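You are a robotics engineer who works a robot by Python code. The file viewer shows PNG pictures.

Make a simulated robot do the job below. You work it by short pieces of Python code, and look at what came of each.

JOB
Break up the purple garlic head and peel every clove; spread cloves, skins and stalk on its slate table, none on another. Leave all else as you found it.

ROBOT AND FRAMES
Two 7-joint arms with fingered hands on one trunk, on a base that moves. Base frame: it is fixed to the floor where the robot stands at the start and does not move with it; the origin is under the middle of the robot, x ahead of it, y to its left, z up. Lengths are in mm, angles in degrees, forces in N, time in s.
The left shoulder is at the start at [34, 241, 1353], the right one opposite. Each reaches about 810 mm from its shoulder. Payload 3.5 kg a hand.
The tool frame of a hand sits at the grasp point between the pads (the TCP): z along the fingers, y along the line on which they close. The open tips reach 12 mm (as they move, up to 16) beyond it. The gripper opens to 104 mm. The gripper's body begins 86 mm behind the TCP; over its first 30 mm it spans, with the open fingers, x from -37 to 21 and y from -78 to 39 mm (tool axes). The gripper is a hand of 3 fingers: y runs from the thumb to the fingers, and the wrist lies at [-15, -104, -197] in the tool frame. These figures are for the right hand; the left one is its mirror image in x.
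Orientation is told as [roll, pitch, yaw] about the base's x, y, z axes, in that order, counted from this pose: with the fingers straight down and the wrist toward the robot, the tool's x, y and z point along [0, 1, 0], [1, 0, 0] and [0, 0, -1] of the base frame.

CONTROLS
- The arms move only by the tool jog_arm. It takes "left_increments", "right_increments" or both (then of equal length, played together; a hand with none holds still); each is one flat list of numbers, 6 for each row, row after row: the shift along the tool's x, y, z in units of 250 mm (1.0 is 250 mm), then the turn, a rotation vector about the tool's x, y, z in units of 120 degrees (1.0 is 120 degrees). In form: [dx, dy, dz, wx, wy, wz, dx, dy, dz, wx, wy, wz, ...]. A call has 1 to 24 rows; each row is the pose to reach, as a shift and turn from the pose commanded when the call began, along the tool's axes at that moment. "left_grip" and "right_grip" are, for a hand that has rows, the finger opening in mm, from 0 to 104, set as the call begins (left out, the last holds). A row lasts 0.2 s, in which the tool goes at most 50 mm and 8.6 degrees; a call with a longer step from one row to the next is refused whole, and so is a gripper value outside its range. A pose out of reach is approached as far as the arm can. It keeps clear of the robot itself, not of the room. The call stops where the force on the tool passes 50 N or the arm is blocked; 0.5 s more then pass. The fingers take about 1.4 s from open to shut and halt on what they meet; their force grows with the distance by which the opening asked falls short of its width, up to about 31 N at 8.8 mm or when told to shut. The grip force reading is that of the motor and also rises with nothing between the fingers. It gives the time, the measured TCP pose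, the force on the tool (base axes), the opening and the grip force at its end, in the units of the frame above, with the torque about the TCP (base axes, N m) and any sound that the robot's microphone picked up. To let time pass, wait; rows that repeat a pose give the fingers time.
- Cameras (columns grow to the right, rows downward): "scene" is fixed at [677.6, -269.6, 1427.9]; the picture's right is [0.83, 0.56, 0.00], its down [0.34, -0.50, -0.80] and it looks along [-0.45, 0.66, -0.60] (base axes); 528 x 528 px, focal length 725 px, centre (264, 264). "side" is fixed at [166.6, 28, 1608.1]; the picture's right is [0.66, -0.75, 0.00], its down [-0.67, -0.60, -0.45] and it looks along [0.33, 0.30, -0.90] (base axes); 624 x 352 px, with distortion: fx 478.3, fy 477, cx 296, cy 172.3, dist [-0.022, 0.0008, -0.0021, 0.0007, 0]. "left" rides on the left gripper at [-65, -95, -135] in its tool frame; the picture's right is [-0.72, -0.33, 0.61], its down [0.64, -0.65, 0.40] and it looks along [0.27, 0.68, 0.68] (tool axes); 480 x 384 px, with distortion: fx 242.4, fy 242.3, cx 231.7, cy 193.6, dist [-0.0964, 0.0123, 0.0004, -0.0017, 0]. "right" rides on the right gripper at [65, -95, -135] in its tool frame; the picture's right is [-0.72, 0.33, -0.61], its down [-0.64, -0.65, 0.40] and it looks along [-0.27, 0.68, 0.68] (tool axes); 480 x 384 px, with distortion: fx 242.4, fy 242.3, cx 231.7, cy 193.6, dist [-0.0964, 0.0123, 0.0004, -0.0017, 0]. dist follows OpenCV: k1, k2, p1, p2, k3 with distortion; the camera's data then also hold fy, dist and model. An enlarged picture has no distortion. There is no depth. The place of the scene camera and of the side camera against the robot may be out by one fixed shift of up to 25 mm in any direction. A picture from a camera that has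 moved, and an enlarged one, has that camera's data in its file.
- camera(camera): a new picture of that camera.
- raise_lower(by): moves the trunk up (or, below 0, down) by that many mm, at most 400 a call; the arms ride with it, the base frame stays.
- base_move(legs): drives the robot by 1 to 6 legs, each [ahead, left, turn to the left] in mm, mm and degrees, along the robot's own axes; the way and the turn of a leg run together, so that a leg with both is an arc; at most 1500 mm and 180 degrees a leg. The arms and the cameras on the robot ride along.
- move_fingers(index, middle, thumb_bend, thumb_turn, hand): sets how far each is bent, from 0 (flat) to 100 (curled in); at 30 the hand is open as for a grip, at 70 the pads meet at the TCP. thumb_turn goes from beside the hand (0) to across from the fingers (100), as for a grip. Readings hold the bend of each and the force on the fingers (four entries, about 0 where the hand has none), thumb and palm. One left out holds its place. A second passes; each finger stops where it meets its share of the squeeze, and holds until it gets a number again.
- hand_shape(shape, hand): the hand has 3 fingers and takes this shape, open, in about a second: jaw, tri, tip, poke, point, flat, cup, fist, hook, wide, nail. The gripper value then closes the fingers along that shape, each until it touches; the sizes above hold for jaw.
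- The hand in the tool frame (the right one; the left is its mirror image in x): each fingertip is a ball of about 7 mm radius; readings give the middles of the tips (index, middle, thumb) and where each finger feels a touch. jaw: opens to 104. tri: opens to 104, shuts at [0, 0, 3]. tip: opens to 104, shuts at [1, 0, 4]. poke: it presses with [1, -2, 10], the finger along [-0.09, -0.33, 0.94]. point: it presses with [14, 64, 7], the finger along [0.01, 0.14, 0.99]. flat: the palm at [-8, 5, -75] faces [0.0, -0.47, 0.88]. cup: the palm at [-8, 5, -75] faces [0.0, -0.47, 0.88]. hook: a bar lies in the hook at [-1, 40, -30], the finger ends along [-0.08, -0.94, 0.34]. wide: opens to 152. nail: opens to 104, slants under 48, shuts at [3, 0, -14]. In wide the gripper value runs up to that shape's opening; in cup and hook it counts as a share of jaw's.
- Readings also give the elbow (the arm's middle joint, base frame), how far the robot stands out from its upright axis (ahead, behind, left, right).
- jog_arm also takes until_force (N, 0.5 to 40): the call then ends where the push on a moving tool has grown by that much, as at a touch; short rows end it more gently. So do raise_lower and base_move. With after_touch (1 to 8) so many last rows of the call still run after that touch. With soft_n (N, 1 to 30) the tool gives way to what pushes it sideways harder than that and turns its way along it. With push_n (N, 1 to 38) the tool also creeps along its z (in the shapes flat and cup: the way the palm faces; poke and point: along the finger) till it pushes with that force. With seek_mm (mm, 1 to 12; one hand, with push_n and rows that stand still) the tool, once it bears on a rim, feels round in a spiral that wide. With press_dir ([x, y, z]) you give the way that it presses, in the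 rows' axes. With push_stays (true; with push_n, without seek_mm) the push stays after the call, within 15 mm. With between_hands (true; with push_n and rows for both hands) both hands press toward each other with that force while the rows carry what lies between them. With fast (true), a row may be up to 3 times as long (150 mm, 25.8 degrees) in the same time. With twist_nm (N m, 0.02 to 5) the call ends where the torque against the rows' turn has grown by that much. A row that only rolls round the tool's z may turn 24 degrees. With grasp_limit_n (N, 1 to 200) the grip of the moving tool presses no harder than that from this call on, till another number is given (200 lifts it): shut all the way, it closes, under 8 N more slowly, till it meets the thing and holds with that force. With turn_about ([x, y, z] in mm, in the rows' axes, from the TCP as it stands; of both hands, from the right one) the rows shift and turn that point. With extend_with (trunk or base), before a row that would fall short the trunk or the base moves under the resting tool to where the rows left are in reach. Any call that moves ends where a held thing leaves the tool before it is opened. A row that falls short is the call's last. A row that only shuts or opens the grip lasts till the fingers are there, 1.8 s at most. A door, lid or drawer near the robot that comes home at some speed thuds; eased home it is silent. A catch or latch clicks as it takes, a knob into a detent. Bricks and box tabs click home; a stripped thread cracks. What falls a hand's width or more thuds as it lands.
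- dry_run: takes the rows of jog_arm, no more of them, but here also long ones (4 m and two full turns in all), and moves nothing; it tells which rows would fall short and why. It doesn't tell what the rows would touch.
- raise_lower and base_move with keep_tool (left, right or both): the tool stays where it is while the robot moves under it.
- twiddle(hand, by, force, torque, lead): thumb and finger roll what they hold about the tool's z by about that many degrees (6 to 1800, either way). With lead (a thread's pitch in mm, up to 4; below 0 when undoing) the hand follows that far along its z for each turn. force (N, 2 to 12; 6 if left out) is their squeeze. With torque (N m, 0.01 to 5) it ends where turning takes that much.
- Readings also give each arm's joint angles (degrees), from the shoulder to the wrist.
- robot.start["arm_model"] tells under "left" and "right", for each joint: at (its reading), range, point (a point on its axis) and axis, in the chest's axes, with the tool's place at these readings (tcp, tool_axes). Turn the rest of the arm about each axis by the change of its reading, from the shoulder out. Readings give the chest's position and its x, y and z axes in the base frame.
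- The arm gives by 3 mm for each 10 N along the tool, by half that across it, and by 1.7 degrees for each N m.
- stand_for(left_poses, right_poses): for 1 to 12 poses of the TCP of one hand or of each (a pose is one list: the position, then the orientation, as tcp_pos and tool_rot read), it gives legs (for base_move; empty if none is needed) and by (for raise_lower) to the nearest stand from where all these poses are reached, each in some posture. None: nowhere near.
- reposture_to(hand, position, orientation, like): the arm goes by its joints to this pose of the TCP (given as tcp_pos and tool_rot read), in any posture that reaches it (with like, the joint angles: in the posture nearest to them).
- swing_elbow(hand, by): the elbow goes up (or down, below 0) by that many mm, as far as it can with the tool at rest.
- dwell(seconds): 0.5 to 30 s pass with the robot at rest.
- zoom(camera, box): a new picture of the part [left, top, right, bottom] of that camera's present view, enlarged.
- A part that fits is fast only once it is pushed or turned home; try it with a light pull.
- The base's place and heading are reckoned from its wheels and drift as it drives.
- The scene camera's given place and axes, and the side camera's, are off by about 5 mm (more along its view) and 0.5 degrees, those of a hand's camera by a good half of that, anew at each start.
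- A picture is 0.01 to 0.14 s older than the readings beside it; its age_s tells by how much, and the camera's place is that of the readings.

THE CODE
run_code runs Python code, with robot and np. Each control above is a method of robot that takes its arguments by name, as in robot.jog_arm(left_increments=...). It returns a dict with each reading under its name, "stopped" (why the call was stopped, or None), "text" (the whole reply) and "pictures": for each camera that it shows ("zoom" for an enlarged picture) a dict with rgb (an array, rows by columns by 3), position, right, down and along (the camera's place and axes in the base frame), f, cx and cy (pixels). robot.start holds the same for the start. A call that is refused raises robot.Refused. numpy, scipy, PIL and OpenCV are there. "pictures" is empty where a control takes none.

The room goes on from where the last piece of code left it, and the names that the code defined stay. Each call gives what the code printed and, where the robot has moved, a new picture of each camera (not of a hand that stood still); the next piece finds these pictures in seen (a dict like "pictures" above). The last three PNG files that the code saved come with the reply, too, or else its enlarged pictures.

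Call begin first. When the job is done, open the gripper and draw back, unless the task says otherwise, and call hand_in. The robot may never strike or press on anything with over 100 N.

Request:
begin()

```text
The code runs in /workdir/runs/start0.
t: 0.0
left_tcp_pos: [339.3, 317.6, 1070.7]
left_tool_rot: [0.0, 0.0, 0.1]
left_wrist_force: [-1.0, 0.5, -0.5]
left_ft_torque: [0.01, 0.01, 0.01]
left_opening: 103.6
left_grip_force: 0.1
left_shape: jaw
left_bend: [30.0, 30.0, 30.0, 97.0]
left_finger forces: [0.0, 0.0, 0.0, 0.1, 0.0, 0.1]
left_fingertips: [[-6.3, 57.1, 2.6], [11.2, 59.5, 3.1], [-0.1, -58.6, 1.3]]
left_joint angles: [-9.5, 42.8, 10.3, 143.8, 35.1, -90.0, 28.1]
left_elbow: [15.2, 448.4, 1130.3]
right_tcp_pos: [469.2, -52.2, 1080.9]
right_tool_rot: [0.0, 0.0, 0.0]
right_wrist_force: [0.5, 0.5, -0.3]
right_ft_torque: [0.03, 0.02, -0.02]
right_opening: 103.8
right_grip_force: 0.1
right_shape: jaw
right_bend: [30.0, 30.0, 30.0, 97.0]
right_finger forces: [0.1, 0.0, 0.0, 0.1, 0.0, 0.1]
right_fingertips: [[6.2, 58.5, 2.2], [-11.0, 59.2, 4.2], [0.3, -58.6, 1.9]]
right_joint angles: [37.8, 5.7, -41.0, 109.9, 3.4, -105.1, 42.1]
right_elbow: [224.8, -254.5, 1120.8]
trunk travel left (down, up): [-448.0, 307.0]
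robot x, y, heading: [-0.7, 0.5, 0.1]
stands out: [546.0, 240.0, 525.0, 320.0]
chest position: [14.0, 0.6, 1352.3]
chest axes: [[0.9992, 0.0, -0.04], [0.0, 1.0, 0.0], [0.04, 0.0, 0.9992]]
at 0 s; pictures: scene, right, left, side
```

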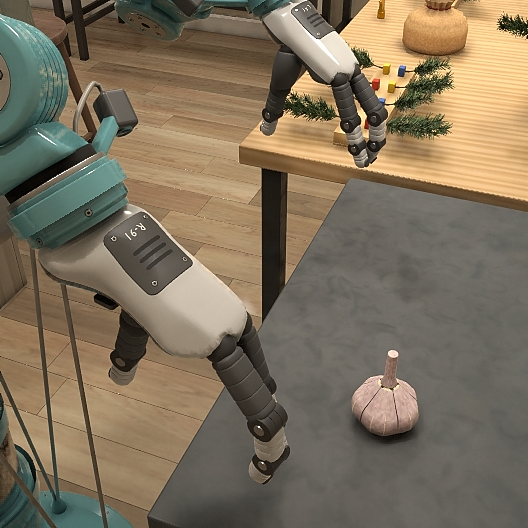

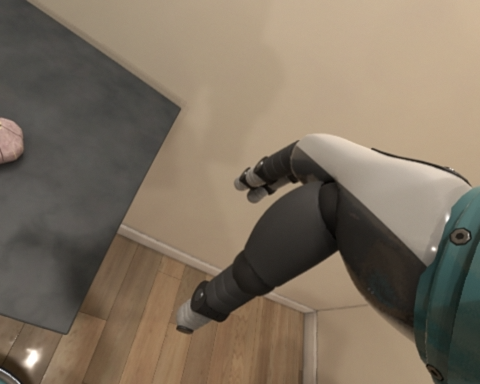

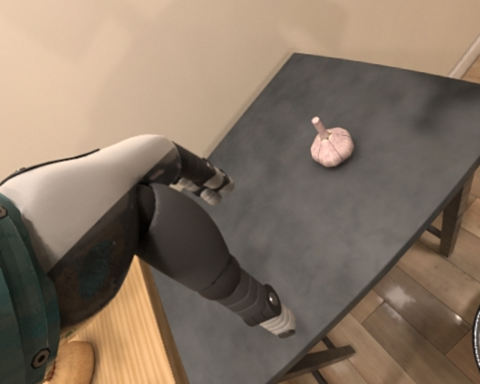

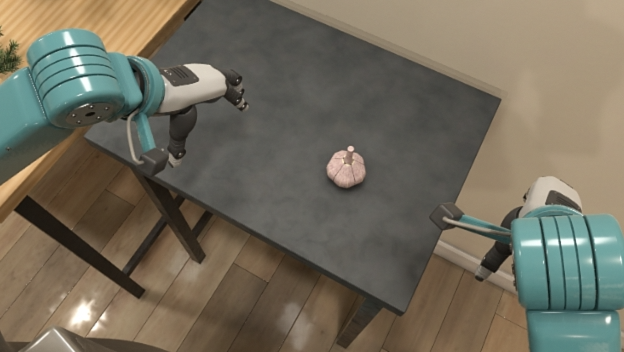

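```python
import numpy as np, json
from PIL import Image
s=robot.start
print(s.keys())
for k,p in s['pictures'].items():
    print(k,{a:(np.round(b,4).tolist() if a!='rgb' and not isinstance(b,str) else (b if isinstance(b,str) else b.shape)) for a,b in p.items()})
print(s['arm_model'])
z1=robot.zoom(camera='scene',box=[330,335,440,445])
z2=robot.zoom(camera='side',box=[310,130,385,205])
z3=robot.zoom(camera='left',box=[290,105,370,185])
for i,z in enumerate([z1,z2,z3]):
    Image.fromarray(z['pictures']['zoom']['rgb']).save(f'z{i}.png')
print(z1.keys(), z1['pictures']['zoom'].keys(), z1['pictures']['zoom']['rgb'].shape)
```

```text
dict_keys(['stopped', 'text', 't', 'left_tcp_pos', 'left_tool_rot', 'left_wrist_force', 'left_ft_torque', 'left_opening', 'left_grip_force', 'left_shape', 'left_bend', 'left_finger forces', 'left_fingertips', 'left_joint angles', 'left_elbow', 'right_tcp_pos', 'right_tool_rot', 'right_wrist_force', 'right_ft_torque', 'right_opening', 'right_grip_force', 'right_shape', 'right_bend', 'right_finger forces', 'right_fingertips', 'right_joint angles', 'right_elbow', 'trunk travel left (down, up)', 'robot x, y, heading', 'stands out', 'chest position', 'chest axes', 'pictures', 'arm_model'])
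scene {'position': [677.6, -269.6, 1427.9], 'right': [0.8293, 0.5588, 0.0], 'down': [0.3369, -0.4999, -0.7978], 'along': [-0.4459, 0.6616, -0.6029], 'f': 725.3, 'cx': 264.0, 'cy': 264.0, 'age_s': 0.107, 'rgb': (528, 528, 3)}
right {'position': [373.9, 13.3, 1216.2], 'right': [0.3267, -0.7192, 0.6132], 'down': [-0.6529, -0.6409, -0.4038], 'along': [0.6834, -0.2684, -0.6788], 'f': 242.4, 'cx': 231.7, 'cy': 193.6, 'fy': 242.3, 'dist': [-0.0964, 0.0123, 0.0004, -0.0017, 0.0], 'model': 'radial', 'age_s': 0.041, 'rgb': (384, 480, 3)}
left {'position': [243.6, 253.9, 1204.9], 'right': [-0.3262, -0.7192, -0.6134], 'down': [-0.6535, 0.6405, -0.4034], 'along': [0.683, 0.2693, -0.679], 'f': 242.4, 'cx': 231.7, 'cy': 193.6, 'fy': 242.3, 'dist': [-0.0964, 0.0123, 0.0004, -0.0017, 0.0], 'model': 'radial', 'age_s': 0.028, 'rgb': (384, 480, 3)}
side {'position': [166.6, 28.0, 1608.1], 'right': [0.6647, -0.7471, 0.0], 'down': [-0.6688, -0.5951, -0.4456], 'along': [0.3329, 0.2962, -0.8952], 'f': 478.3, 'cx': 296.0, 'cy': 172.3, 'fy': 477.0, 'dist': [-0.022, 0.0008, -0.0021, 0.0007, 0.0], 'model': 'radial', 'age_s': 0.067, 'rgb': (352, 624, 3)}
{'left': {'at': [-9.5, 42.8, 10.33, 143.79, 35.12, -90.02, 28.06], 'range': [[-66.0, 170.0], [-23.0, 147.0], [-147.0, 147.0], [2.0, 144.0], [-164.0, 164.0], [-115.0, 115.0], [-172.0, 172.0]], 'point': [[20.0, 173.5, 0.0], [20.0, 240.5, 0.0], [9.0, 302.0, -65.5], [11.9, 449.2, -219.5], [93.6, 421.9, -182.9], [222.9, 332.8, -77.1], [257.7, 332.8, -119.7]], 'axis': [[0.0, -1.0, 0.0], [0.9863, 0.0, -0.1651], [0.1212, -0.6794, 0.7237], [0.0665, -0.7218, -0.6889], [-0.6828, 0.4705, -0.559], [-0.3641, -0.8824, -0.2979], [-0.6332, 0.0, 0.774]], 'slides': [False, False, False, False, False, False, False], 'tcp': [335.1, 317.7, -270.0], 'tool_axes': [[0.0, 1.0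, 0.0], [0.9992, 0.0, 0.0399], [0.0399, 0.0, -0.9992]]}, 'right': {'at': [37.79, 5.66, -41.03, 109.92, 3.42, -105.06, 42.09], 'range': [[-66.0, 170.0], [-23.0, 147.0], [-147.0, 147.0], [2.0, 144.0], [-164.0, 164.0], [-115.0, 115.0], [-172.0, 172.0]], 'point': [[20.0, -173.5, 0.0], [20.0, -240.5, 0.0], [75.2, -249.5, -71.2], [222.2, -251.5, -225.4], [279.6, -190.1, -184.3], [353.4, -67.4, -60.4], [388.3, -67.4, -103.0]], 'axis': [[0.0, -1.0, 0.0], [-0.7902, 0.0, -0.6128], [0.6098, -0.0987, -0.7864], [0.4732, -0.7506, 0.4611], [0.39, 0.6478, 0.6544], [0.5194, -0.7416, 0.4246], [0.6329, 0.0, -0.7742]], 'slides': [False, False, False, False, False, False, False], 'tcp': [465.6, -52.4, -253.4], 'tool_axes': [[-0.0005, 1.0, -0.0005], [0.9992, 0.0006, 0.0395], [0.0395, -0.0004, -0.9992]]}}
dict_keys(['stopped', 'text', '4.80 times; it has an f, cx and cy of its own', 'pictures']) dict_keys(['position', 'right', 'down', 'along', 'f', 'cx', 'cy', 'age_s', 'rgb']) (528, 528, 3)
at 0 s; pictures: z0.png, z1.png, z2.png
```

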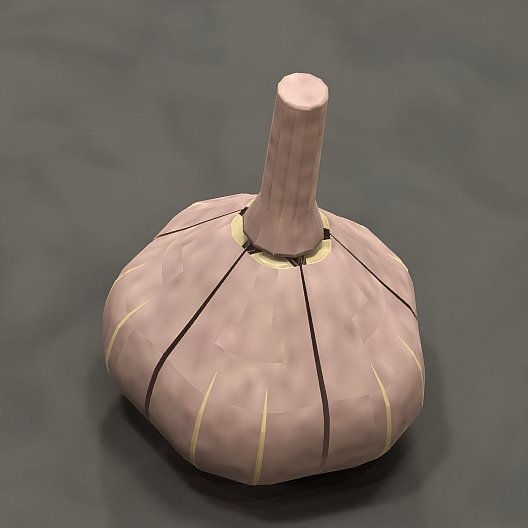

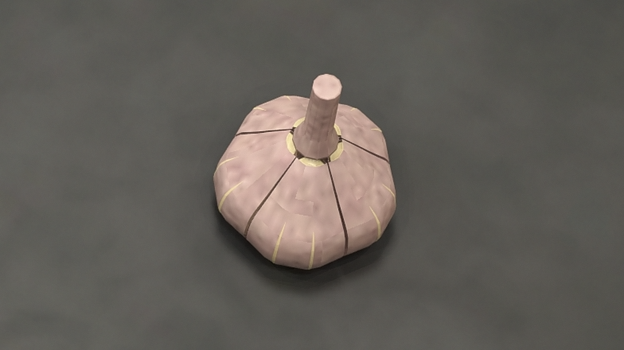

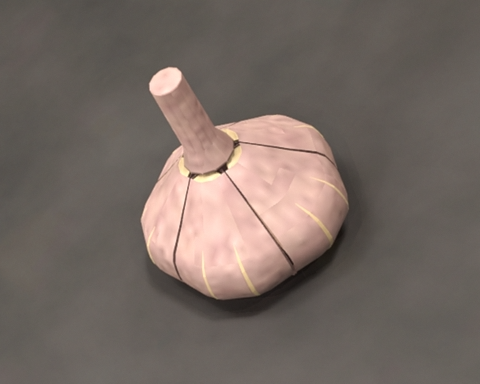

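```python
import cv2
from scipy.spatial.transform import Rotation as Rot
np.set_printoptions(precision=2,suppress=True,linewidth=150)
def ray(p,u,v):
    f=p['f'];fy=p.get('fy',f)
    if p.get('dist') is not None:
        K=np.array([[f,0,p['cx']],[0,fy,p['cy']],[0,0,1.]])
        xy=cv2.undistortPoints(np.array([[[u,v]]],float),K,np.array(p['dist'],float))[0,0]
    else: xy=[(u-p['cx'])/f,(v-p['cy'])/fy]
    d=np.array(p['right'])*xy[0]+np.array(p['down'])*xy[1]+np.array(p['along'])
    return np.array(p['position'],float),d/np.linalg.norm(d)
def tri(obs):
    A=np.zeros((3,3));b=np.zeros(3);rs=[]
    for p,u,v in obs:
        o,d=ray(p,u,v);M=np.eye(3)-np.outer(d,d);A+=M;b+=M@o;rs.append((o,M))
    x=np.linalg.solve(A,b)
    return x,[round(float(np.linalg.norm(M@(x-o))),1) for o,M in rs]
def onz(p,u,v,z):
    o,d=ray(p,u,v);return o+d*(z-o[2])/d[2]
def proj(p,X):
    X=np.array(X,float)-np.array(p['position'])
    c=np.array([X@np.array(p['right']),X@np.array(p['down']),X@np.array(p['along'])])
    f=p['f'];fy=p.get('fy',f)
    K=np.array([[f,0,p['cx']],[0,fy,p['cy']],[0,0,1.]])
    d=np.array(p['dist'],float) if p.get('dist') is not None else np.zeros(5)
    return cv2.projectPoints(c[None],np.zeros(3),np.zeros(3),K,d)[0][0,0]
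P=s['pictures']
Z=[z['pictures']['zoom'] for z in (z1,z2,z3)]
print('stalk top',tri([(Z[0],302,90),(Z[1],327,86),(Z[2],166,81)]))
print(tri([(Z[0],302,90),(Z[1],327,86)]),tri([(Z[0],302,90),(Z[2],166,81)]),tri([(Z[1],327,86),(Z[2],166,81)]))
print('far right corner',tri([(P['side'],501,99),(P['left'],294,53),(P['right'],181,108)]))
print('near right',tri([(P['side'],405,311),(P['right'],68,332)]))
print('near right',tri([(P['side'],405,311),(P['right'],68,332),(P['scene'],148,514)]))
print('near left',tri([(P['side'],85,136),(P['scene'],350,179)]))
```

```text
stalk top (array([499.38, 201.55, 953.24]), [4.8, 6.7, 8.8])
(array([501.58, 209.91, 946.83]), [0.2, 0.2]) (array([501.29, 196.91, 953.23]), [5.8, 5.8]) (array([485.86, 200.01, 968.68]), [5.4, 5.4])
far right corner (array([813.2 ,  78.78, 866.41]), [8.9, 6.2, 7.5])
near right (array([383.62, -16.2 , 846.47]), [8.3, 8.3])
near right (array([380.94, -14.28, 864.35]), [8.2, 9.1, 1.3])
near left (array([243.67, 613.86, 856.61]), [1.0, 1.0])
at 0 s; pictures: none, as the robot has not moved
```

```python
R0=np.array([[0,1,0],[1,0,0],[0,0,-1.]]).T
def Rm(rpy): return Rot.from_euler('xyz',rpy,degrees=True).as_matrix()@R0
def rpy(R): return Rot.from_matrix(R@R0.T).as_euler('xyz',degrees=True)
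last=dict(s)
def upd(r):
    global last
    for k,v in r.items():
        if k!='pictures': last[k]=v
    return r
def pose(h): return np.array(last[h+'_tcp_pos'],float),Rm(last[h+'_tool_rot'])
def show(r=None,h=None):
    r=r or last
    if r.get('stopped'): print('STOPPED',r['stopped'])
    for hh in ([h] if h else ['left','right']):
        print(hh,'pos',last[hh+'_tcp_pos'],'rot',last[hh+'_tool_rot'],'F',last[hh+'_wrist_force'],'open',last[hh+'_opening'],'gf',last[hh+'_grip_force'],'ff',last[hh+'_finger forces'])
    for l in r['text'].split('\n'):
        if any(w in l.lower() for w in ['sound','heard','crack','thud','click','short','micro']): print('  >>',l)
r=upd(robot.base_move(legs=[[20,130,0],[0,0,12]]))
print(r['text'])
```

```text
t: 2.3
left_tcp_pos: [287.5, 508.9, 1069.2]
left_tool_rot: [0.1, 0.0, 11.8]
left_wrist_force: [0.0, -0.2, -0.2]
left_ft_torque: [0.05, 0.01, 0.01]
left_opening: 103.6
left_grip_force: 0.0
left_shape: jaw
left_bend: [30.0, 30.0, 30.0, 97.0]
left_finger forces: [0.0, 0.0, 0.0, 0.1, 0.0, 0.0]
left_fingertips: [[-6.3, 57.1, 2.6], [11.2, 59.5, 3.1], [-0.1, -58.6, 1.3]]
left_joint angles: [-9.5, 42.8, 10.3, 143.8, 35.1, -90.0, 28.1]
left_elbow: [-53.3, 572.3, 1136.1]
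right_tcp_pos: [490.7, 173.0, 1082.5]
right_tool_rot: [0.0, 0.0, 11.8]
right_wrist_force: [0.3, 0.5, -0.5]
right_ft_torque: [-0.01, 0.01, -0.01]
right_opening: 103.8
right_grip_force: 0.1
right_shape: jaw
right_bend: [30.0, 30.0, 30.0, 97.0]
right_finger forces: [0.1, 0.1, 0.0, 0.0, 0.1, 0.1]
right_fingertips: [[6.2, 58.5, 2.2], [-11.0, 59.2, 4.2], [0.3, -58.6, 1.9]]
right_joint angles: [37.8, 5.7, -41.0, 109.9, 3.4, -105.1, 42.1]
right_elbow: [293.5, -70.5, 1118.0]
trunk travel left (down, up): [-448.0, 307.0]
robot x, y, heading: [20.9, 127.9, 11.7]
stands out: [545.0, 240.0, 525.0, 320.0]
chest position: [35.1, 131.9, 1353.1]
chest axes: [[0.9782, 0.2037, -0.0399], [-0.2038, 0.979, 0.0002], [0.0391, 0.0079, 0.9992]]
at 2 s; pictures: scene, right, left, side
```

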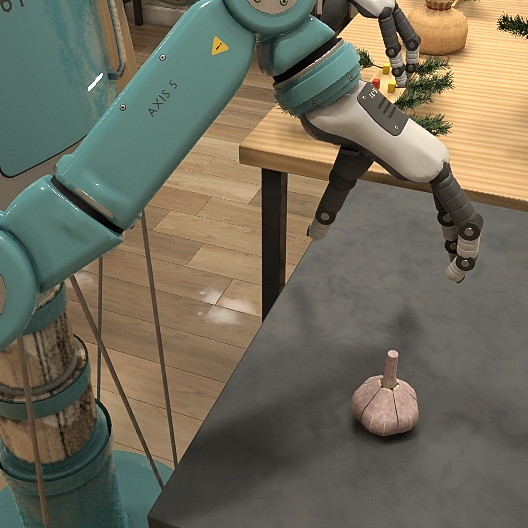

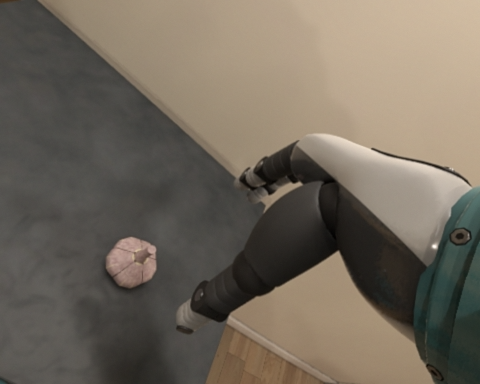

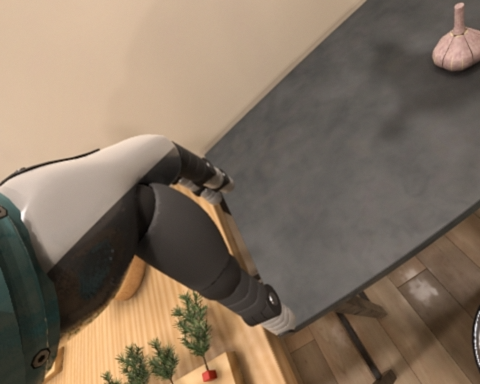

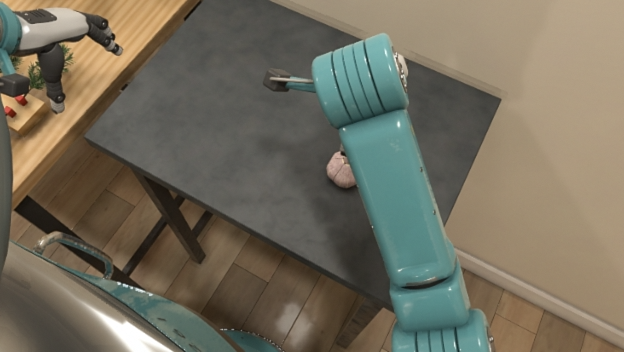

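```python
def rows_to(h,pos,R,step=40,astep=7.5,n=None,frm=None):
    p0,Ra=frm if frm is not None else pose(h)
    d=Ra.T@(np.array(pos,float)-p0); w=Rot.from_matrix(Ra.T@R).as_rotvec(degrees=True)
    if n is None: n=int(max(1,np.ceil(np.linalg.norm(d)/step),np.ceil(np.linalg.norm(w)/astep)))
    return [np.r_[d*(i/n)/250,w*(i/n)/120] for i in range(1,n+1)]
def flat(rows): return [float(x) for r in rows for x in r]
def jog(h,rows,grip=None,**kw):
    a={h+'_increments':flat(rows)}
    if grip is not None: a[h+'_grip']=float(grip)
    return upd(robot.jog_arm(**a,**kw))
def move(h,pos=None,R=None,grip=None,step=40,astep=7.5,**kw):
    p0,Ra=pose(h)
    if pos is None: pos=p0
    if R is None: R=Ra
    R=np.array(R,float)
    if R.shape==(3,): R=Rm(R)
    for it in range(6):
        rows=rows_to(h,pos,R,step,astep)
        r=jog(h,rows[:24],grip,**kw)
        if r['stopped'] or len(rows)<=24: break
    if r['stopped']: print('STOP',h,r['stopped'])
    return r
def dry(h,pos,R):
    R=np.array(R,float)
    if R.shape==(3,): R=Rm(R)
    rows=rows_to(h,pos,R)
    if len(rows)>24: rows=rows_to(h,pos,R,n=24)
    return robot.dry_run(**{h+'_increments':flat(rows)})['text']
def cam(c): return robot.camera(camera=c)['pictures'][c]
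def zoomat(c,X,half,name=None,p=None):
    p=p or cam(c)
    u,v=proj(p,X);H,W=p['rgb'].shape[:2]
    hw=half*W/H
    u=np.clip(u,hw,W-hw);v=np.clip(v,half,H-half)
    z=robot.zoom(camera=c,box=[int(round(u-hw)),int(round(v-half)),int(round(u+hw)),int(round(v+half))])['pictures']['zoom']
    if name: Image.fromarray(z['rgb']).save(name+'.png')
    return z
G=np.array([492,198,915.])
A1=zoomat('right',G,40,'a1')
A2=zoomat('left',G,40,'a2')
print(dry('left',[430,350,1020],[0,0,-30]))
print(dry('right',[500,100,1020],[0,0,30]))
```

```text
every row is in reach
left fingertips at the last pose, as now bent (base frame): [[477.0, 316.0, 1018.0], [486.0, 330.0, 1017.0], [378.0, 379.0, 1019.0]]
every row is in reach
right fingertips at the last pose, as now bent (base frame): [[547.0, 135.0, 1016.0], [557.0, 120.0, 1015.0], [449.0, 71.0, 1017.0]]
at 2 s; pictures: scene, side, a1.png, a2.png
```

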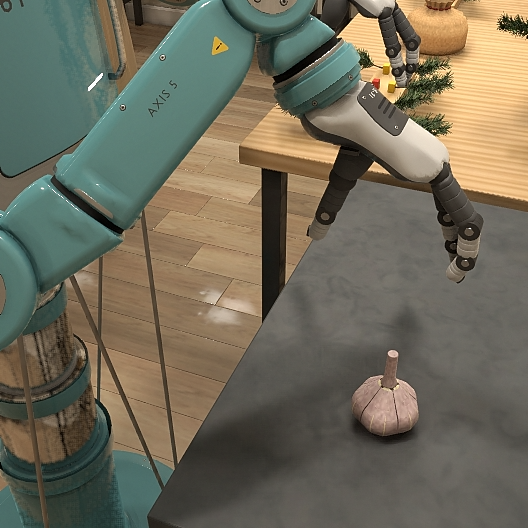

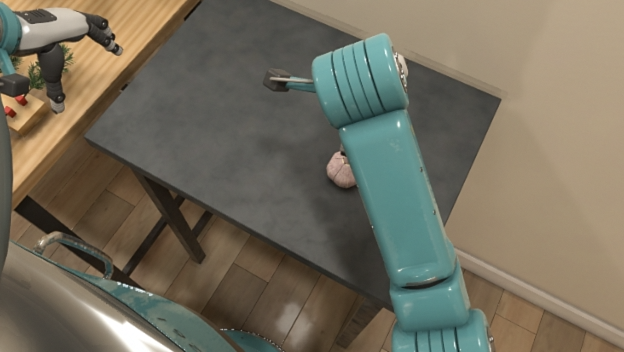

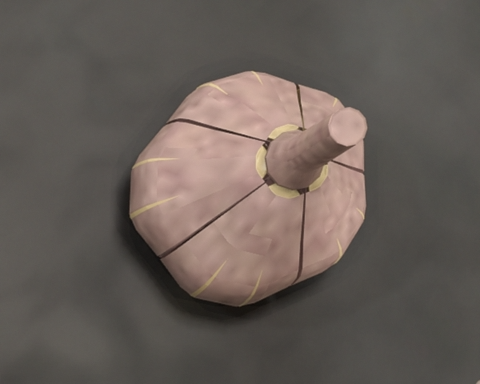

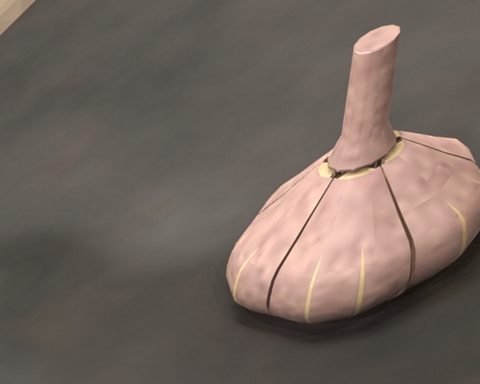

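```python
print(tri([(A1,347,126),(A2,377,39)]))
move('right',[500,90,1000],[0,0,30])
move('left',[440,340,1000],[0,0,-30])
show()
B1=zoomat('right',G+[0,0,10],55,'b1')
B2=zoomat('left',G+[0,0,10],55,'b2')
```

```text
(array([505.49, 192.53, 945.87]), [3.1, 3.1])
left pos [443.3, 341.2, 1004.3] rot [-0.1, 0.0, -29.9] F [0.6, -0.1, 0.2] open 103.6 gf 0.1 ff [0.0, 0.0, 0.1, 0.1, 0.0, 0.1]
right pos [496.3, 90.9, 999.1] rot [-0.1, 0.0, 30.0] F [0.8, 0.6, 0.0] open 103.8 gf 0.0 ff [0.0, 0.0, 0.0, 0.0, 0.0, 0.0]
at 5 s; pictures: scene, right, left, side, b1.png, b2.png
```

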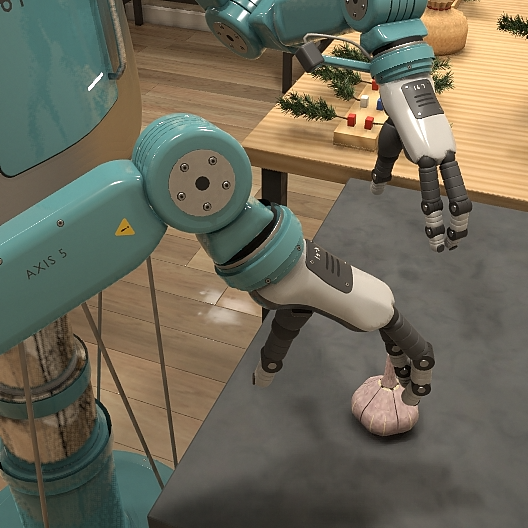

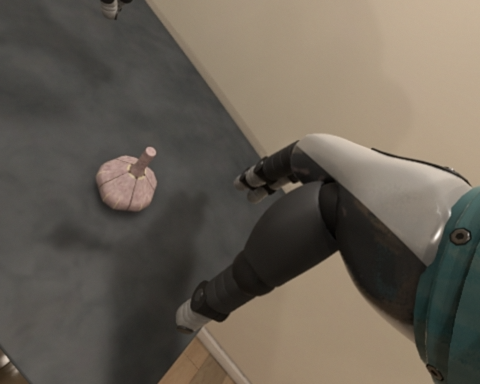

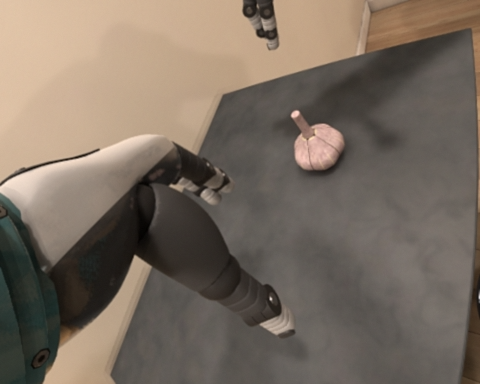

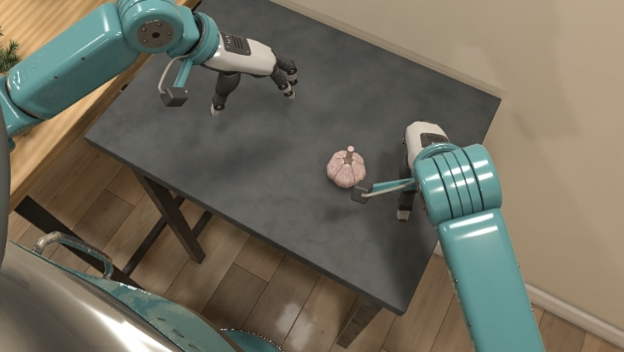

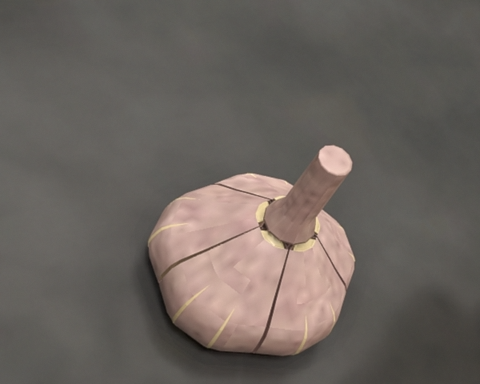

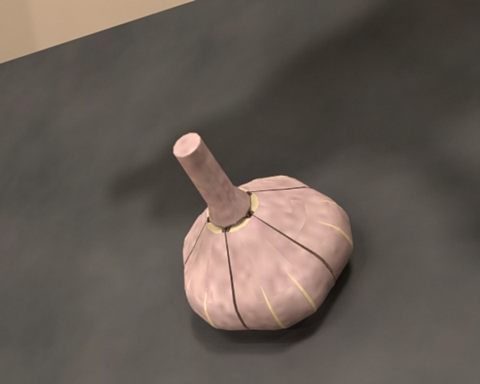

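```python
print(tri([(B1,335,160),(B2,187,144)]))
print(tri([(B1,335,160),(B2,187,144),(A1,347,126),(A2,377,39)]))
print(tri([(B1,335,160),(A1,347,126)]),tri([(B2,187,144),(A2,377,39)]))
print(last['chest position'],last['robot x, y, heading'])
move('right',[500,90,1000],[0,0,30],grip=0);show(h='right')
move('right',[500,90,920],[0,0,30]);show(h='right')
print(last['right_fingertips'])
r=move('right',[500,90,840],[0,0,30],step=5,until_force=3);show(h='right')
print(r['text'])
```

```text
(array([503.13, 192.41, 950.4 ]), [3.4, 3.4])
(array([504.05, 192.89, 948.57]), [3.7, 3.4, 3.2, 3.4])
(array([507.16, 194.47, 949.42]), [0.6, 0.6]) (array([506.47, 187.49, 941.95]), [0.4, 0.4])
[35.2, 132.2, 1352.7] [20.8, 128.0, 11.7]
right pos [501.0, 88.4, 1000.0] rot [-0.1, 0.0, 30.0] F [0.2, -0.1, -0.4] open 85.0 gf 0.2 ff [0.0, 0.0, 0.0, 0.0, 0.0, 0.1]
right pos [501.8, 92.2, 920.0] rot [-0.1, 0.1, 30.0] F [-0.1, 0.3, 0.9] open 52.6 gf 0.1 ff [0.0, 0.0, 0.0, 0.0, 0.0, 0.0]
[[5.6, 32.5, 4.1], [-10.9, 34.3, 4.4], [0.4, -34.1, 3.2]]
STOP right stopped in row 12 (right hand): the force on the tool changed by as much as was asked; the commanded pose now lies on the row's line, as far along as the tool got
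STOPPED stopped in row 12 (right hand): the force on the tool changed by as much as was asked; the commanded pose now lies on the row's line, as far along as the tool got
right pos [500.9, 90.1, 871.6] rot [-0.1, -0.1, 30.0] F [-0.1, -0.6, -0.1] open 0.0 gf 31.5 ff [0.0, 0.1, 0.0, 0.1, 0.0, 0.0]
t: 10.0
left_tcp_pos: [443.0, 340.9, 1004.4]
left_tool_rot: [-0.2, -0.1, -29.9]
left_wrist_force: [0.5, 0.1, 0.5]
left_ft_torque: [0.01, -0.02, -0.01]
left_opening: 103.6
left_grip_force: 0.1
left_shape: jaw
left_bend: [30.0, 30.0, 30.0, 97.0]
left_finger forces: [0.1, 0.1, 0.0, 0.0, 0.0, 0.0]
left_fingertips: [[-6.3, 57.1, 2.6], [11.2, 59.5, 3.1], [-0.1, -58.6, 1.3]]
left_joint angles: [27.2, 25.7, -31.5, 108.3, 38.8, -76.6, -2.0]
left_elbow: [117.1, 514.9, 1112.7]
right_tcp_pos: [500.9, 90.1, 871.6]
right_tool_rot: [-0.1, -0.1, 30.0]
right_wrist_force: [-0.1, -0.6, -0.1]
right_ft_torque: [0.0, 0.0, 0.01]
right_opening: 0.0
right_grip_force: 31.5
right_shape: jaw
right_bend: [72.0, 72.0, 76.0, 100.0]
right_finger forces: [0.0, 0.1, 0.0, 0.1, 0.0, 0.0]
right_fingertips: [[6.3, -2.4, 2.2], [-13.6, 0.3, 1.8], [-2.0, 3.0, -1.1]]
right_joint angles: [20.2, 24.0, -41.6, 92.7, 14.8, -56.4, 24.8]
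right_elbow: [229.7, -180.7, 1090.1]
right joints allow a turn about the tool's z of: [70.0, -110.0]
trunk travel left (down, up): [-447.0, 307.0]
robot x, y, heading: [20.9, 128.0, 11.7]
stands out: [526.0, 240.0, 430.0, 421.0]
chest position: [35.3, 131.8, 1352.7]
chest axes: [[0.9781, 0.2041, -0.0397], [-0.2043, 0.9789, 0.0], [0.0389, 0.0081, 0.9992]]
stopped in row 12 (right hand): the force on the tool changed by as much as was asked; the commanded pose now lies on the row's line, as far along as the tool got
at 10 s; pictures: scene, right, side
```

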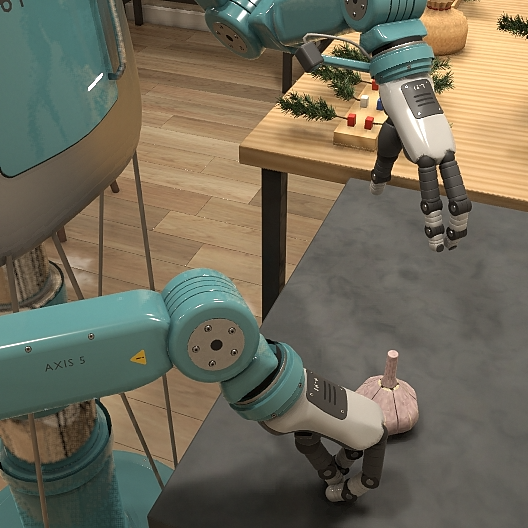

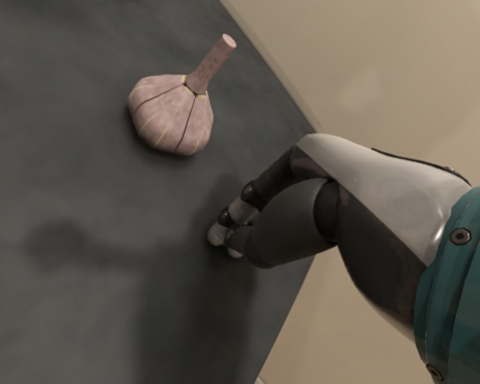

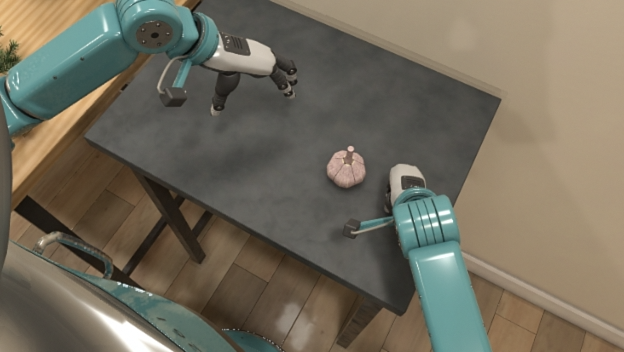

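```python
C1=zoomat('right',[505,192,910],70,'c1')
move('right',[500,90,880],[0,0,30],grip=8);robot.dwell(seconds=1)
r=move('right',[500,90,850],[0,0,30],step=2,until_force=5);show(h='right');print(last['right_fingertips'])
r=upd(robot.dwell(seconds=0.5));show(h='right')
C2=zoomat('scene',[500,90,870],50,'c2')
```

```text
STOP right stopped in row 8 (right hand): the force on the tool changed by as much as was asked; the commanded pose now lies on the row's line, as far along as the tool got
STOPPED stopped in row 8 (right hand): the force on the tool changed by as much as was asked; the commanded pose now lies on the row's line, as far along as the tool got
right pos [500.8, 90.2, 871.9] rot [0.4, -0.1, 30.0] F [-0.3, -0.2, 0.6] open 9.0 gf 0.1 ff [0.1, 0.0, 0.0, 0.0, 0.6, 0.1]
[[6.5, 10.8, 4.7], [-11.5, 11.0, 3.8], [-0.3, -12.1, 2.8]]
right pos [500.9, 90.1, 871.9] rot [0.4, -0.1, 30.0] F [-0.6, 0.0, -0.3] open 9.0 gf 0.2 ff [0.0, 0.0, 0.0, 0.1, 0.7, 0.0]
at 14 s; pictures: scene, right, side, c1.png, c2.png
```

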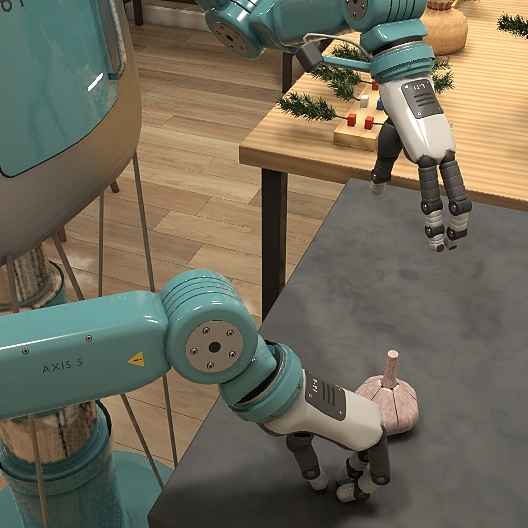

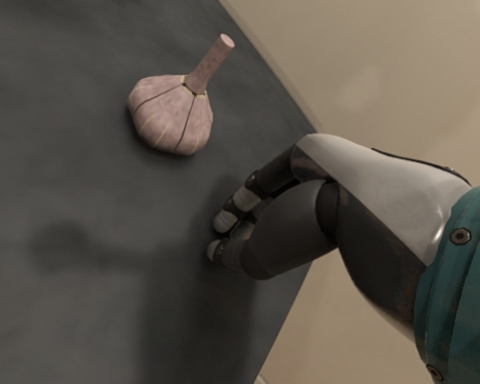

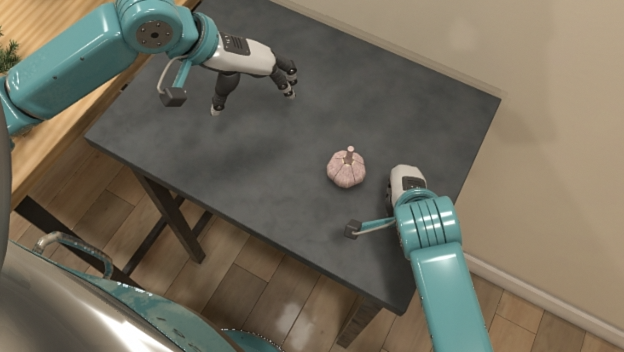

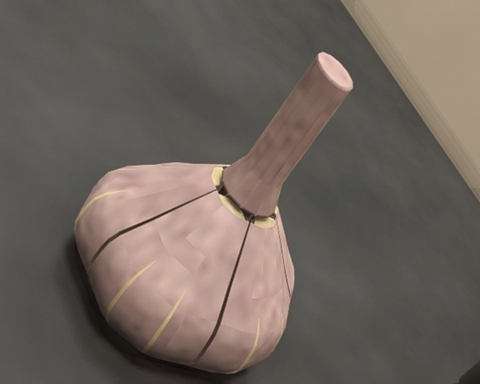

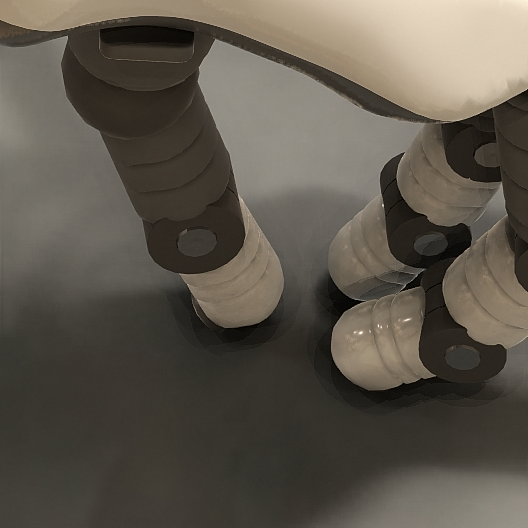

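```python
TZ=860.0
ST=np.array([506,193,948.])
def montage(ims,name,cols=3,size=None):
    ims=[i if isinstance(i,np.ndarray) else i['rgb'] for i in ims]
    if size: ims=[cv2.resize(i,(int(round(i.shape[1]*size/i.shape[0])),size),interpolation=cv2.INTER_AREA) for i in ims]
    H=max(i.shape[0] for i in ims);W=max(i.shape[1] for i in ims)
    rows=(len(ims)+cols-1)//cols
    M=np.zeros((rows*H,cols*W,3),np.uint8)
    for k,i in enumerate(ims): M[(k//cols)*H:(k//cols)*H+i.shape[0],(k%cols)*W:(k%cols)*W+i.shape[1]]=i
    Image.fromarray(M).save(name+'.png')
def goto(h,pos,R,grip=None,**kw):
    r=move(h,pos,R,grip,**kw)
    if not r['stopped'] and np.linalg.norm(pose(h)[0]-np.array(pos))>1.2: r=move(h,pos,R)
    return r
move('right',[500,90,1000],[0,0,30],grip=104)
cal={'right':[],'left':[]}
move('left',[400,430,1060],[0,0,-20])
for pos,rr in [([506,183,990],[0,0,20]),([506,170,990],[0,0,75]),([500,193,990],[0,0,-25]),([470,150,985],[0,-30,40]),([490,160,990],[25,0,20]),([500,200,1050],[-15,10,20])]:
    t=dry('right',pos,rr)
    if 'every row' not in t: print(pos,rr,t);continue
    move('right',pos,rr);upd(robot.dwell(seconds=0.5))
    z=zoomat('right',ST,32);cal['right'].append((z,pose('right')))
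montage([c[0] for c in cal['right']],'m1')
move('right',[480,0,1050],[0,0,20])
for pos,rr in [([506,203,990],[0,0,0]),([506,215,990],[0,0,-55]),([500,193,990],[0,0,35]),([470,230,985],[0,-30,-20]),([490,226,990],[-25,0,0]),([500,186,1050],[15,10,0])]:
    t=dry('left',pos,rr)
    if 'every row' not in t: print(pos,rr,t);continue
    move('left',pos,rr);upd(robot.dwell(seconds=0.5))
    z=zoomat('left',ST,32);cal['left'].append((z,pose('left')))
montage([c[0] for c in cal['left']],'m2')
move('left',[440,360,1030],[0,0,-20]);show()
```

```text
left pos [438.2, 358.9, 1031.4] rot [0.2, 0.0, -19.8] F [0.0, -0.3, -0.1] open 103.6 gf 0.0 ff [0.0, 0.0, 0.1, 0.0, 0.1, 0.1]
right pos [479.9, 2.0, 1048.6] rot [0.0, -0.1, 20.1] F [0.1, 0.4, 0.2] open 95.4 gf 0.1 ff [0.0, 0.0, 0.0, 0.1, 0.1, 0.1]
at 53 s; pictures: scene, right, left, side, m1.png, m2.png
```

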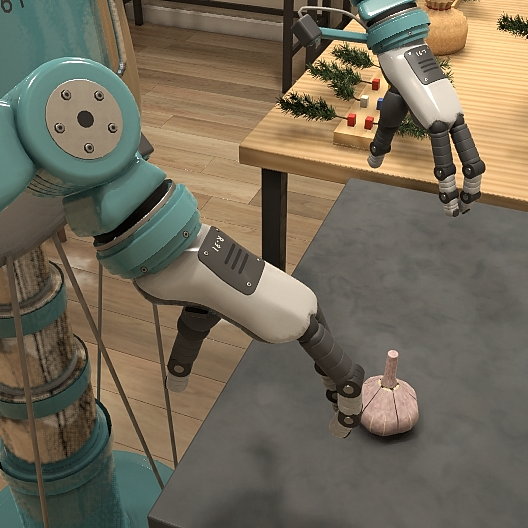

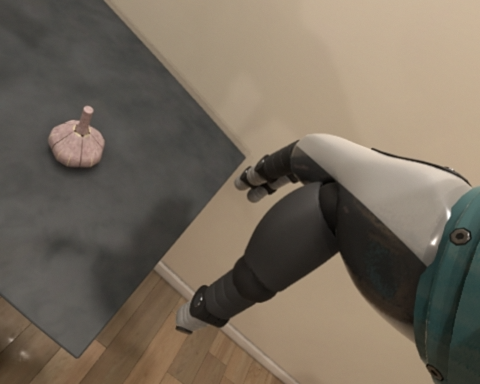

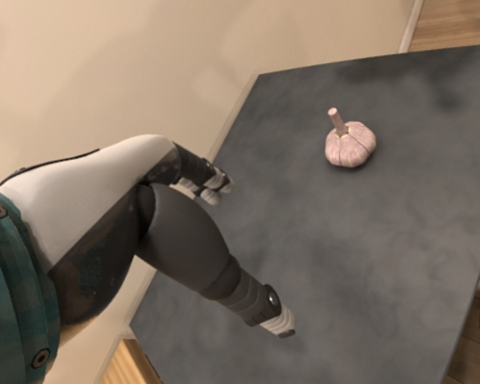

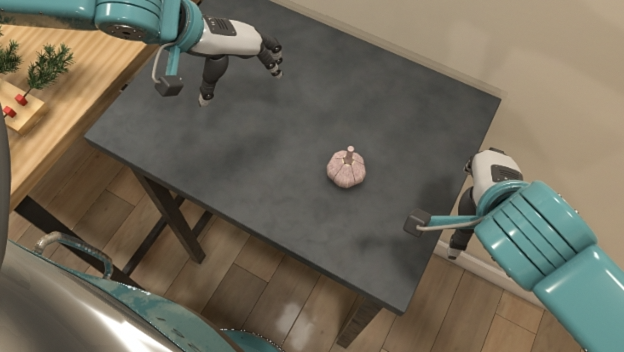

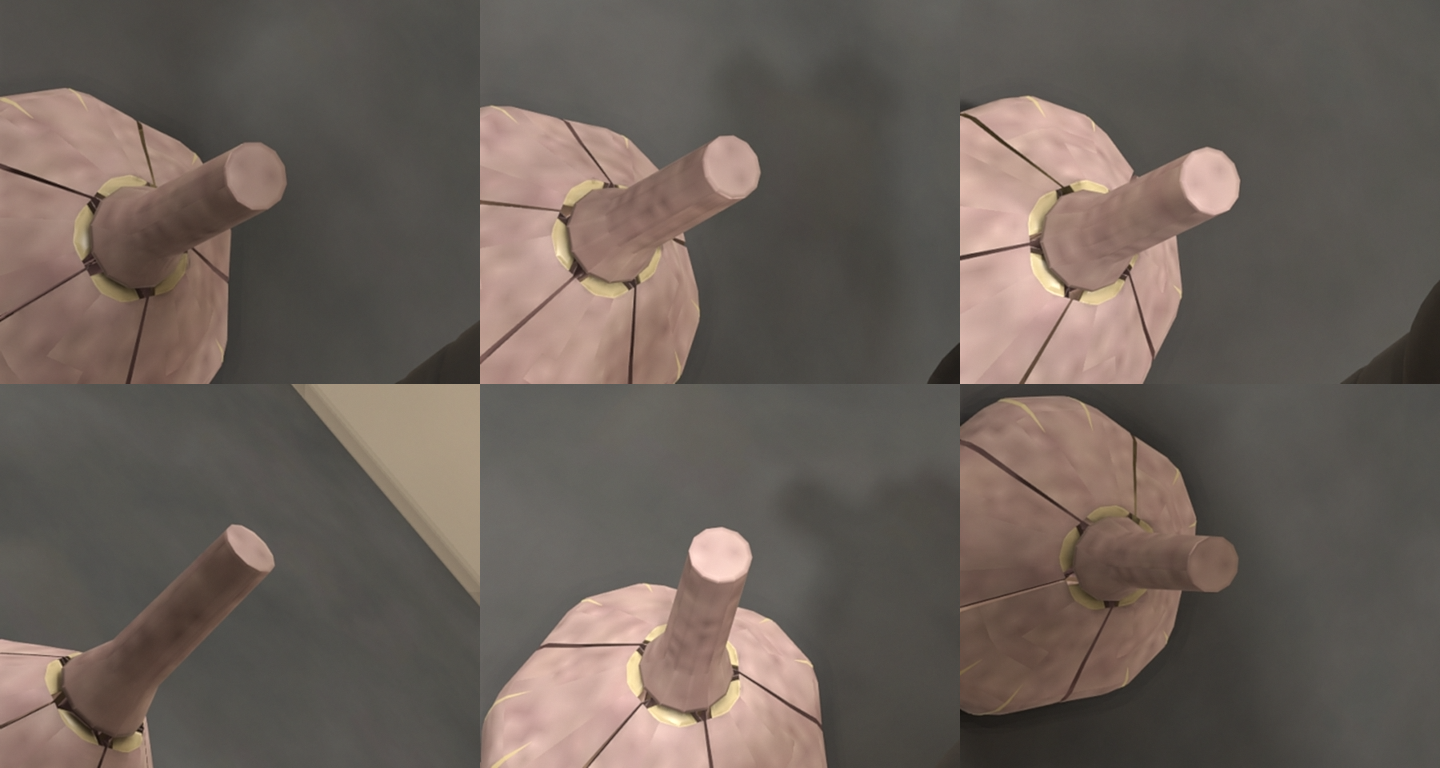

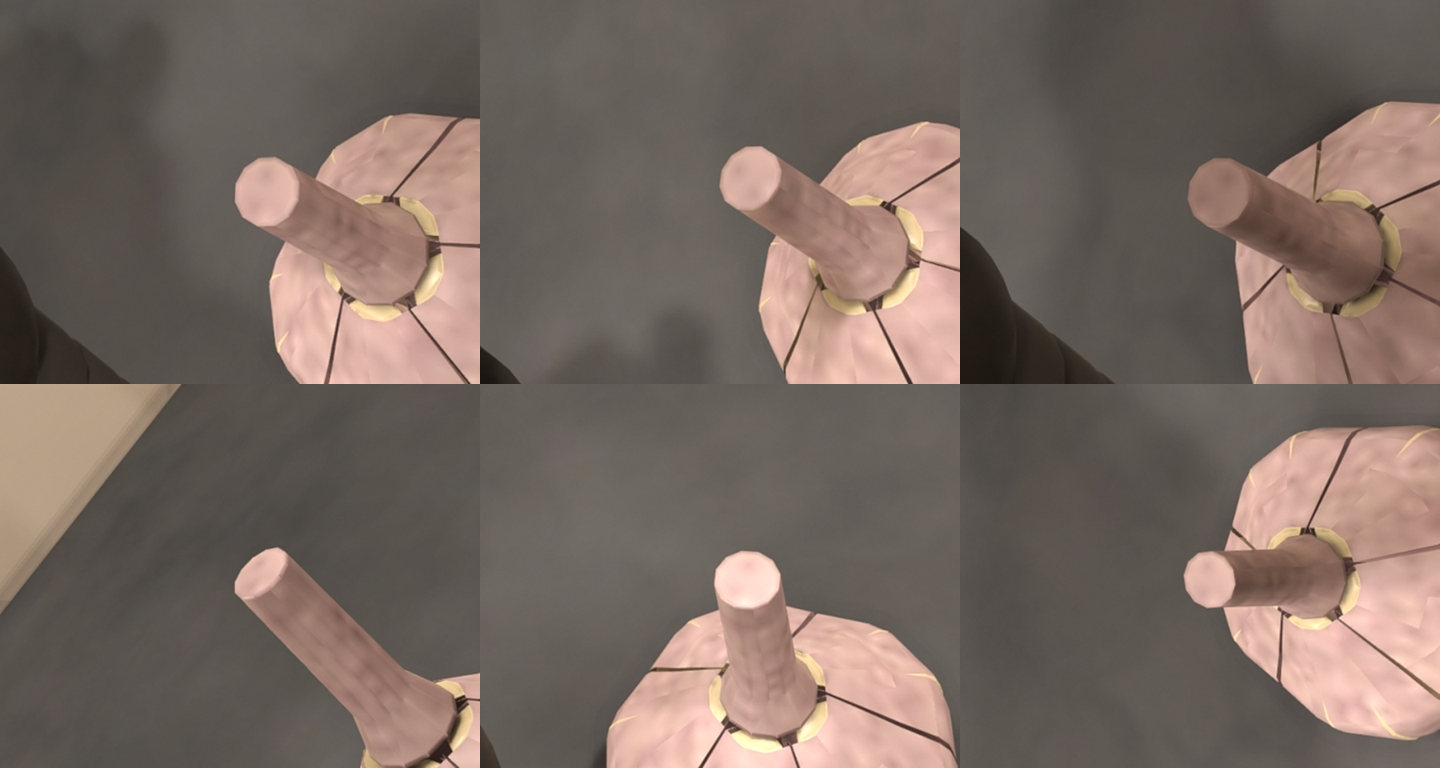

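```python
from scipy.optimize import least_squares
px={'right':[(256,176),(251.5,167.5),(251,181.5),(251,164),(241.5,171),(253.5,180)],
    'left':[(266.5,191.5),(270.5,178.5),(258.5,192.5),(261,190),(267,196),(249.5,195.5)]}
obs={h:[(c[0],)+uv for c,uv in zip(cal[h],px[h])] for h in px}
obs['right']+= [(A1,347,126),(B1,335,160),(C1,335,72)]
obs['left']+= [(B2,187,144),(A2,377,39)]
for h in obs: print(h,tri(obs[h]))
def fixp(p,c):
    M=np.array([p['right'],p['down'],p['along']]).T
    M2=M@Rot.from_rotvec(c[3:],degrees=True).as_matrix()
    q=dict(p);q['position']=np.array(p['position'])+M@c[:3];q['right'],q['down'],q['along']=M2.T
    return q
print(np.array(B1['along']),np.array(cal['right'][0][0]['along']),cal['right'][0][0]['cx'])
def res(x):
    out=[]
    for k,h in enumerate(['right','left']):
        c=x[3+6*k:9+6*k]
        for p,u,v in obs[h]:
            o,d=ray(fixp(p,c),u,v);e=x[:3]-o
            out+=list((e-d*(d@e))/0.6)
        out+=list(c[:3]/3)+list(c[3:]/0.3)
    return out
sol=least_squares(res,np.r_[ST,np.zeros(12)]);print(sol.x,sol.cost)
CAL={'right':sol.x[3:9],'left':sol.x[9:15]}
for h in obs: print(h,tri([(fixp(p,CAL[h]),u,v) for p,u,v in obs[h]]))
ST=sol.x[:3]
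print('fixed cams',tri([(Z[0],302,90),(Z[1],327,86)])[0]-ST)
```

```text
right (array([505.96, 194.24, 951.38]), [0.7, 1.1, 0.8, 0.6, 0.7, 0.6, 0.6, 1.0, 1.2])
left (array([503.62, 190.44, 945.74]), [0.8, 1.7, 1.9, 0.4, 1.5, 2.0, 0.9, 0.9])
[ 0.73  0.11 -0.68] [ 0.74 -0.02 -0.68] 488.0
[504.43 193.45 949.68  -1.19   1.56  -1.5   -0.04  -0.01  -0.02  -5.21   0.68  -0.22   0.07   0.18  -0.27] 13.70700234892715
right (array([504.52, 193.55, 949.68]), [0.7, 0.5, 0.5, 0.3, 0.5, 0.3, 1.1, 0.8, 0.5])
left (array([504.38, 193.35, 949.61]), [0.7, 0.9, 0.1, 0.9, 0.6, 1.1, 0.6, 0.3])
fixed cams [-2.85 16.46 -2.85]
at 53 s; pictures: none, as the robot has not moved
```

```python
CAL['fix']=np.array([2.85,-16.46,2.85])
def corr(c,p):
    if c in('left','right'): return fixp(p,CAL[c])
    q=dict(p);q['position']=np.array(p['position'])+CAL['fix'];return q
def cam(c): return corr(c,robot.camera(camera=c)['pictures'][c])
def zoomat(c,X,half,name=None,p=None):
    p=p or cam(c)
    u,v=proj(p,X);H,W=p['rgb'].shape[:2]
    hw=half*W/H
    u=np.clip(u,hw,W-hw);v=np.clip(v,half,H-half)
    z=corr(c,robot.zoom(camera=c,box=[int(round(u-hw)),int(round(v-half)),int(round(u+hw)),int(round(v+half))])['pictures']['zoom'])
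    if name: Image.fromarray(z['rgb']).save(name+'.png')
    return z
cr=[corr('right',c[0]) for c in cal['right']];cl=[corr('left',c[0]) for c in cal['left']]
col,e=tri([(cr[0],131,238),(cr[1],127,238),(cr[4],203,291),(cr[5],150,172),(cl[0],384,257),(cl[4],288,314),(cl[5],353,194)]);print(col,e)
a1=corr('right',A1)
for uv in [(168,121),(160,258),(299,281),(365,174),(297,84)]:
    X=onz(a1,*uv,882);d=X-col;print(X,np.hypot(*d[:2]),np.degrees(np.arctan2(d[1],d[0])))
for uv in [(130,215),(132,165),(195,297),(242,306),(252,71),(200,86)]:
    X=onz(a1,*uv,878);d=X-col;print('outer',X,np.hypot(*d[:2]),np.degrees(np.arctan2(d[1],d[0])))
r=upd(robot.dwell(seconds=0.5));show()
```

```text
[504.44 193.52 910.17] [0.3, 0.5, 0.7, 0.6, 0.8, 0.8, 0.4]
[497.02 224.98 882.  ] 32.31829254458124 103.27396819466
[471.22 197.44 882.  ] 33.45191665362152 173.26389948819127
[492.79 165.04 882.  ] 30.77424513475849 -112.2499793367494
[528.46 173.27 882.  ] 31.42249960173551 -40.13057420967623
[532.07 208.61 882.  ] 31.484271584863844 28.638715933363407
outer [474.38 211.58 878.  ] 35.07197690103383 149.00191277946553
outer [483.46 221.85 878.  ] 35.24710122102391 126.52473423667725
outer [471.77 182.6  878.  ] 34.45013435510521 -161.51100735620034
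outer [478.64 171.36 878.  ] 34.00810458530891 -139.33850075071945
outer [526.24 220.69 878.  ] 34.8370081511208 51.25575752200165
outer [511.75 227.14 878.  ] 34.402394268552555 77.7246167236888
left pos [438.5, 359.1, 1031.4] rot [0.1, 0.3, -19.6] F [-0.7, 0.5, 0.2] open 103.6 gf 0.0 ff [0.0, 0.1, 0.1, 0.0, 0.2, 0.0]
right pos [479.8, 2.3, 1048.7] rot [0.0, -0.1, 20.1] F [0.2, -0.3, 0.5] open 95.4 gf 0.1 ff [0.1, 0.1, 0.0, 0.1, 0.1, 0.0]
at 55 s; pictures: scene, side
```

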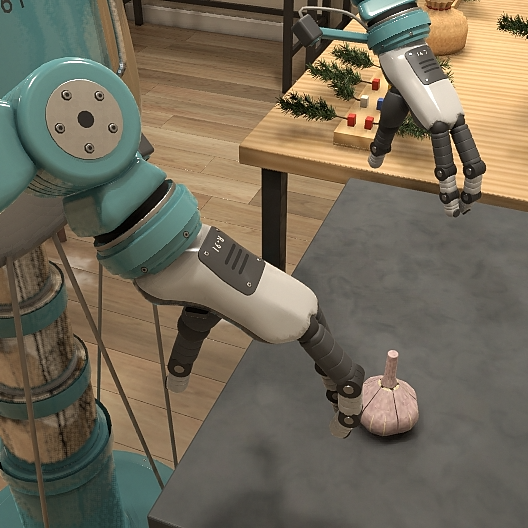

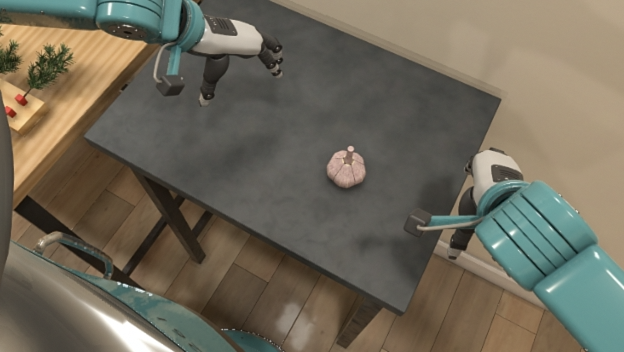

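```python
Rg=Rm([0,0,35])
tgt=np.array([504.4,193.5,930])+Rg@np.array([2.0,0,0])
goto('right',tgt+[0,0,60],Rg,grip=50)
goto('right',tgt,Rg,step=20);show(h='right')
r=jog('right',[np.zeros(6)],grip=0,grasp_limit_n=14);upd(robot.dwell(seconds=0.7));show(h='right');print(last['right_fingertips'])
zoomat('right',tgt,60,'a');zoomat('left',tgt,50,'b')
```

```text
right pos [501.9, 195.0, 930.5] rot [-0.1, 0.2, 34.7] F [0.4, -1.3, -1.1] open 49.6 gf 0.0 ff [0.1, 0.0, 0.0, 0.0, 0.0, 0.0]
right pos [503.0, 193.4, 929.9] rot [-0.1, 0.0, 34.9] F [-0.1, -0.2, 1.9] open 0.0 gf 10.1 ff [7.1, 9.4, 0.1, 0.1, 10.2, 0.1]
[[4.8, -0.1, 2.7], [-10.9, 8.9, 5.0], [1.0, -8.4, 2.8]]
at 65 s; pictures: scene, right, side, a.png, b.png
```

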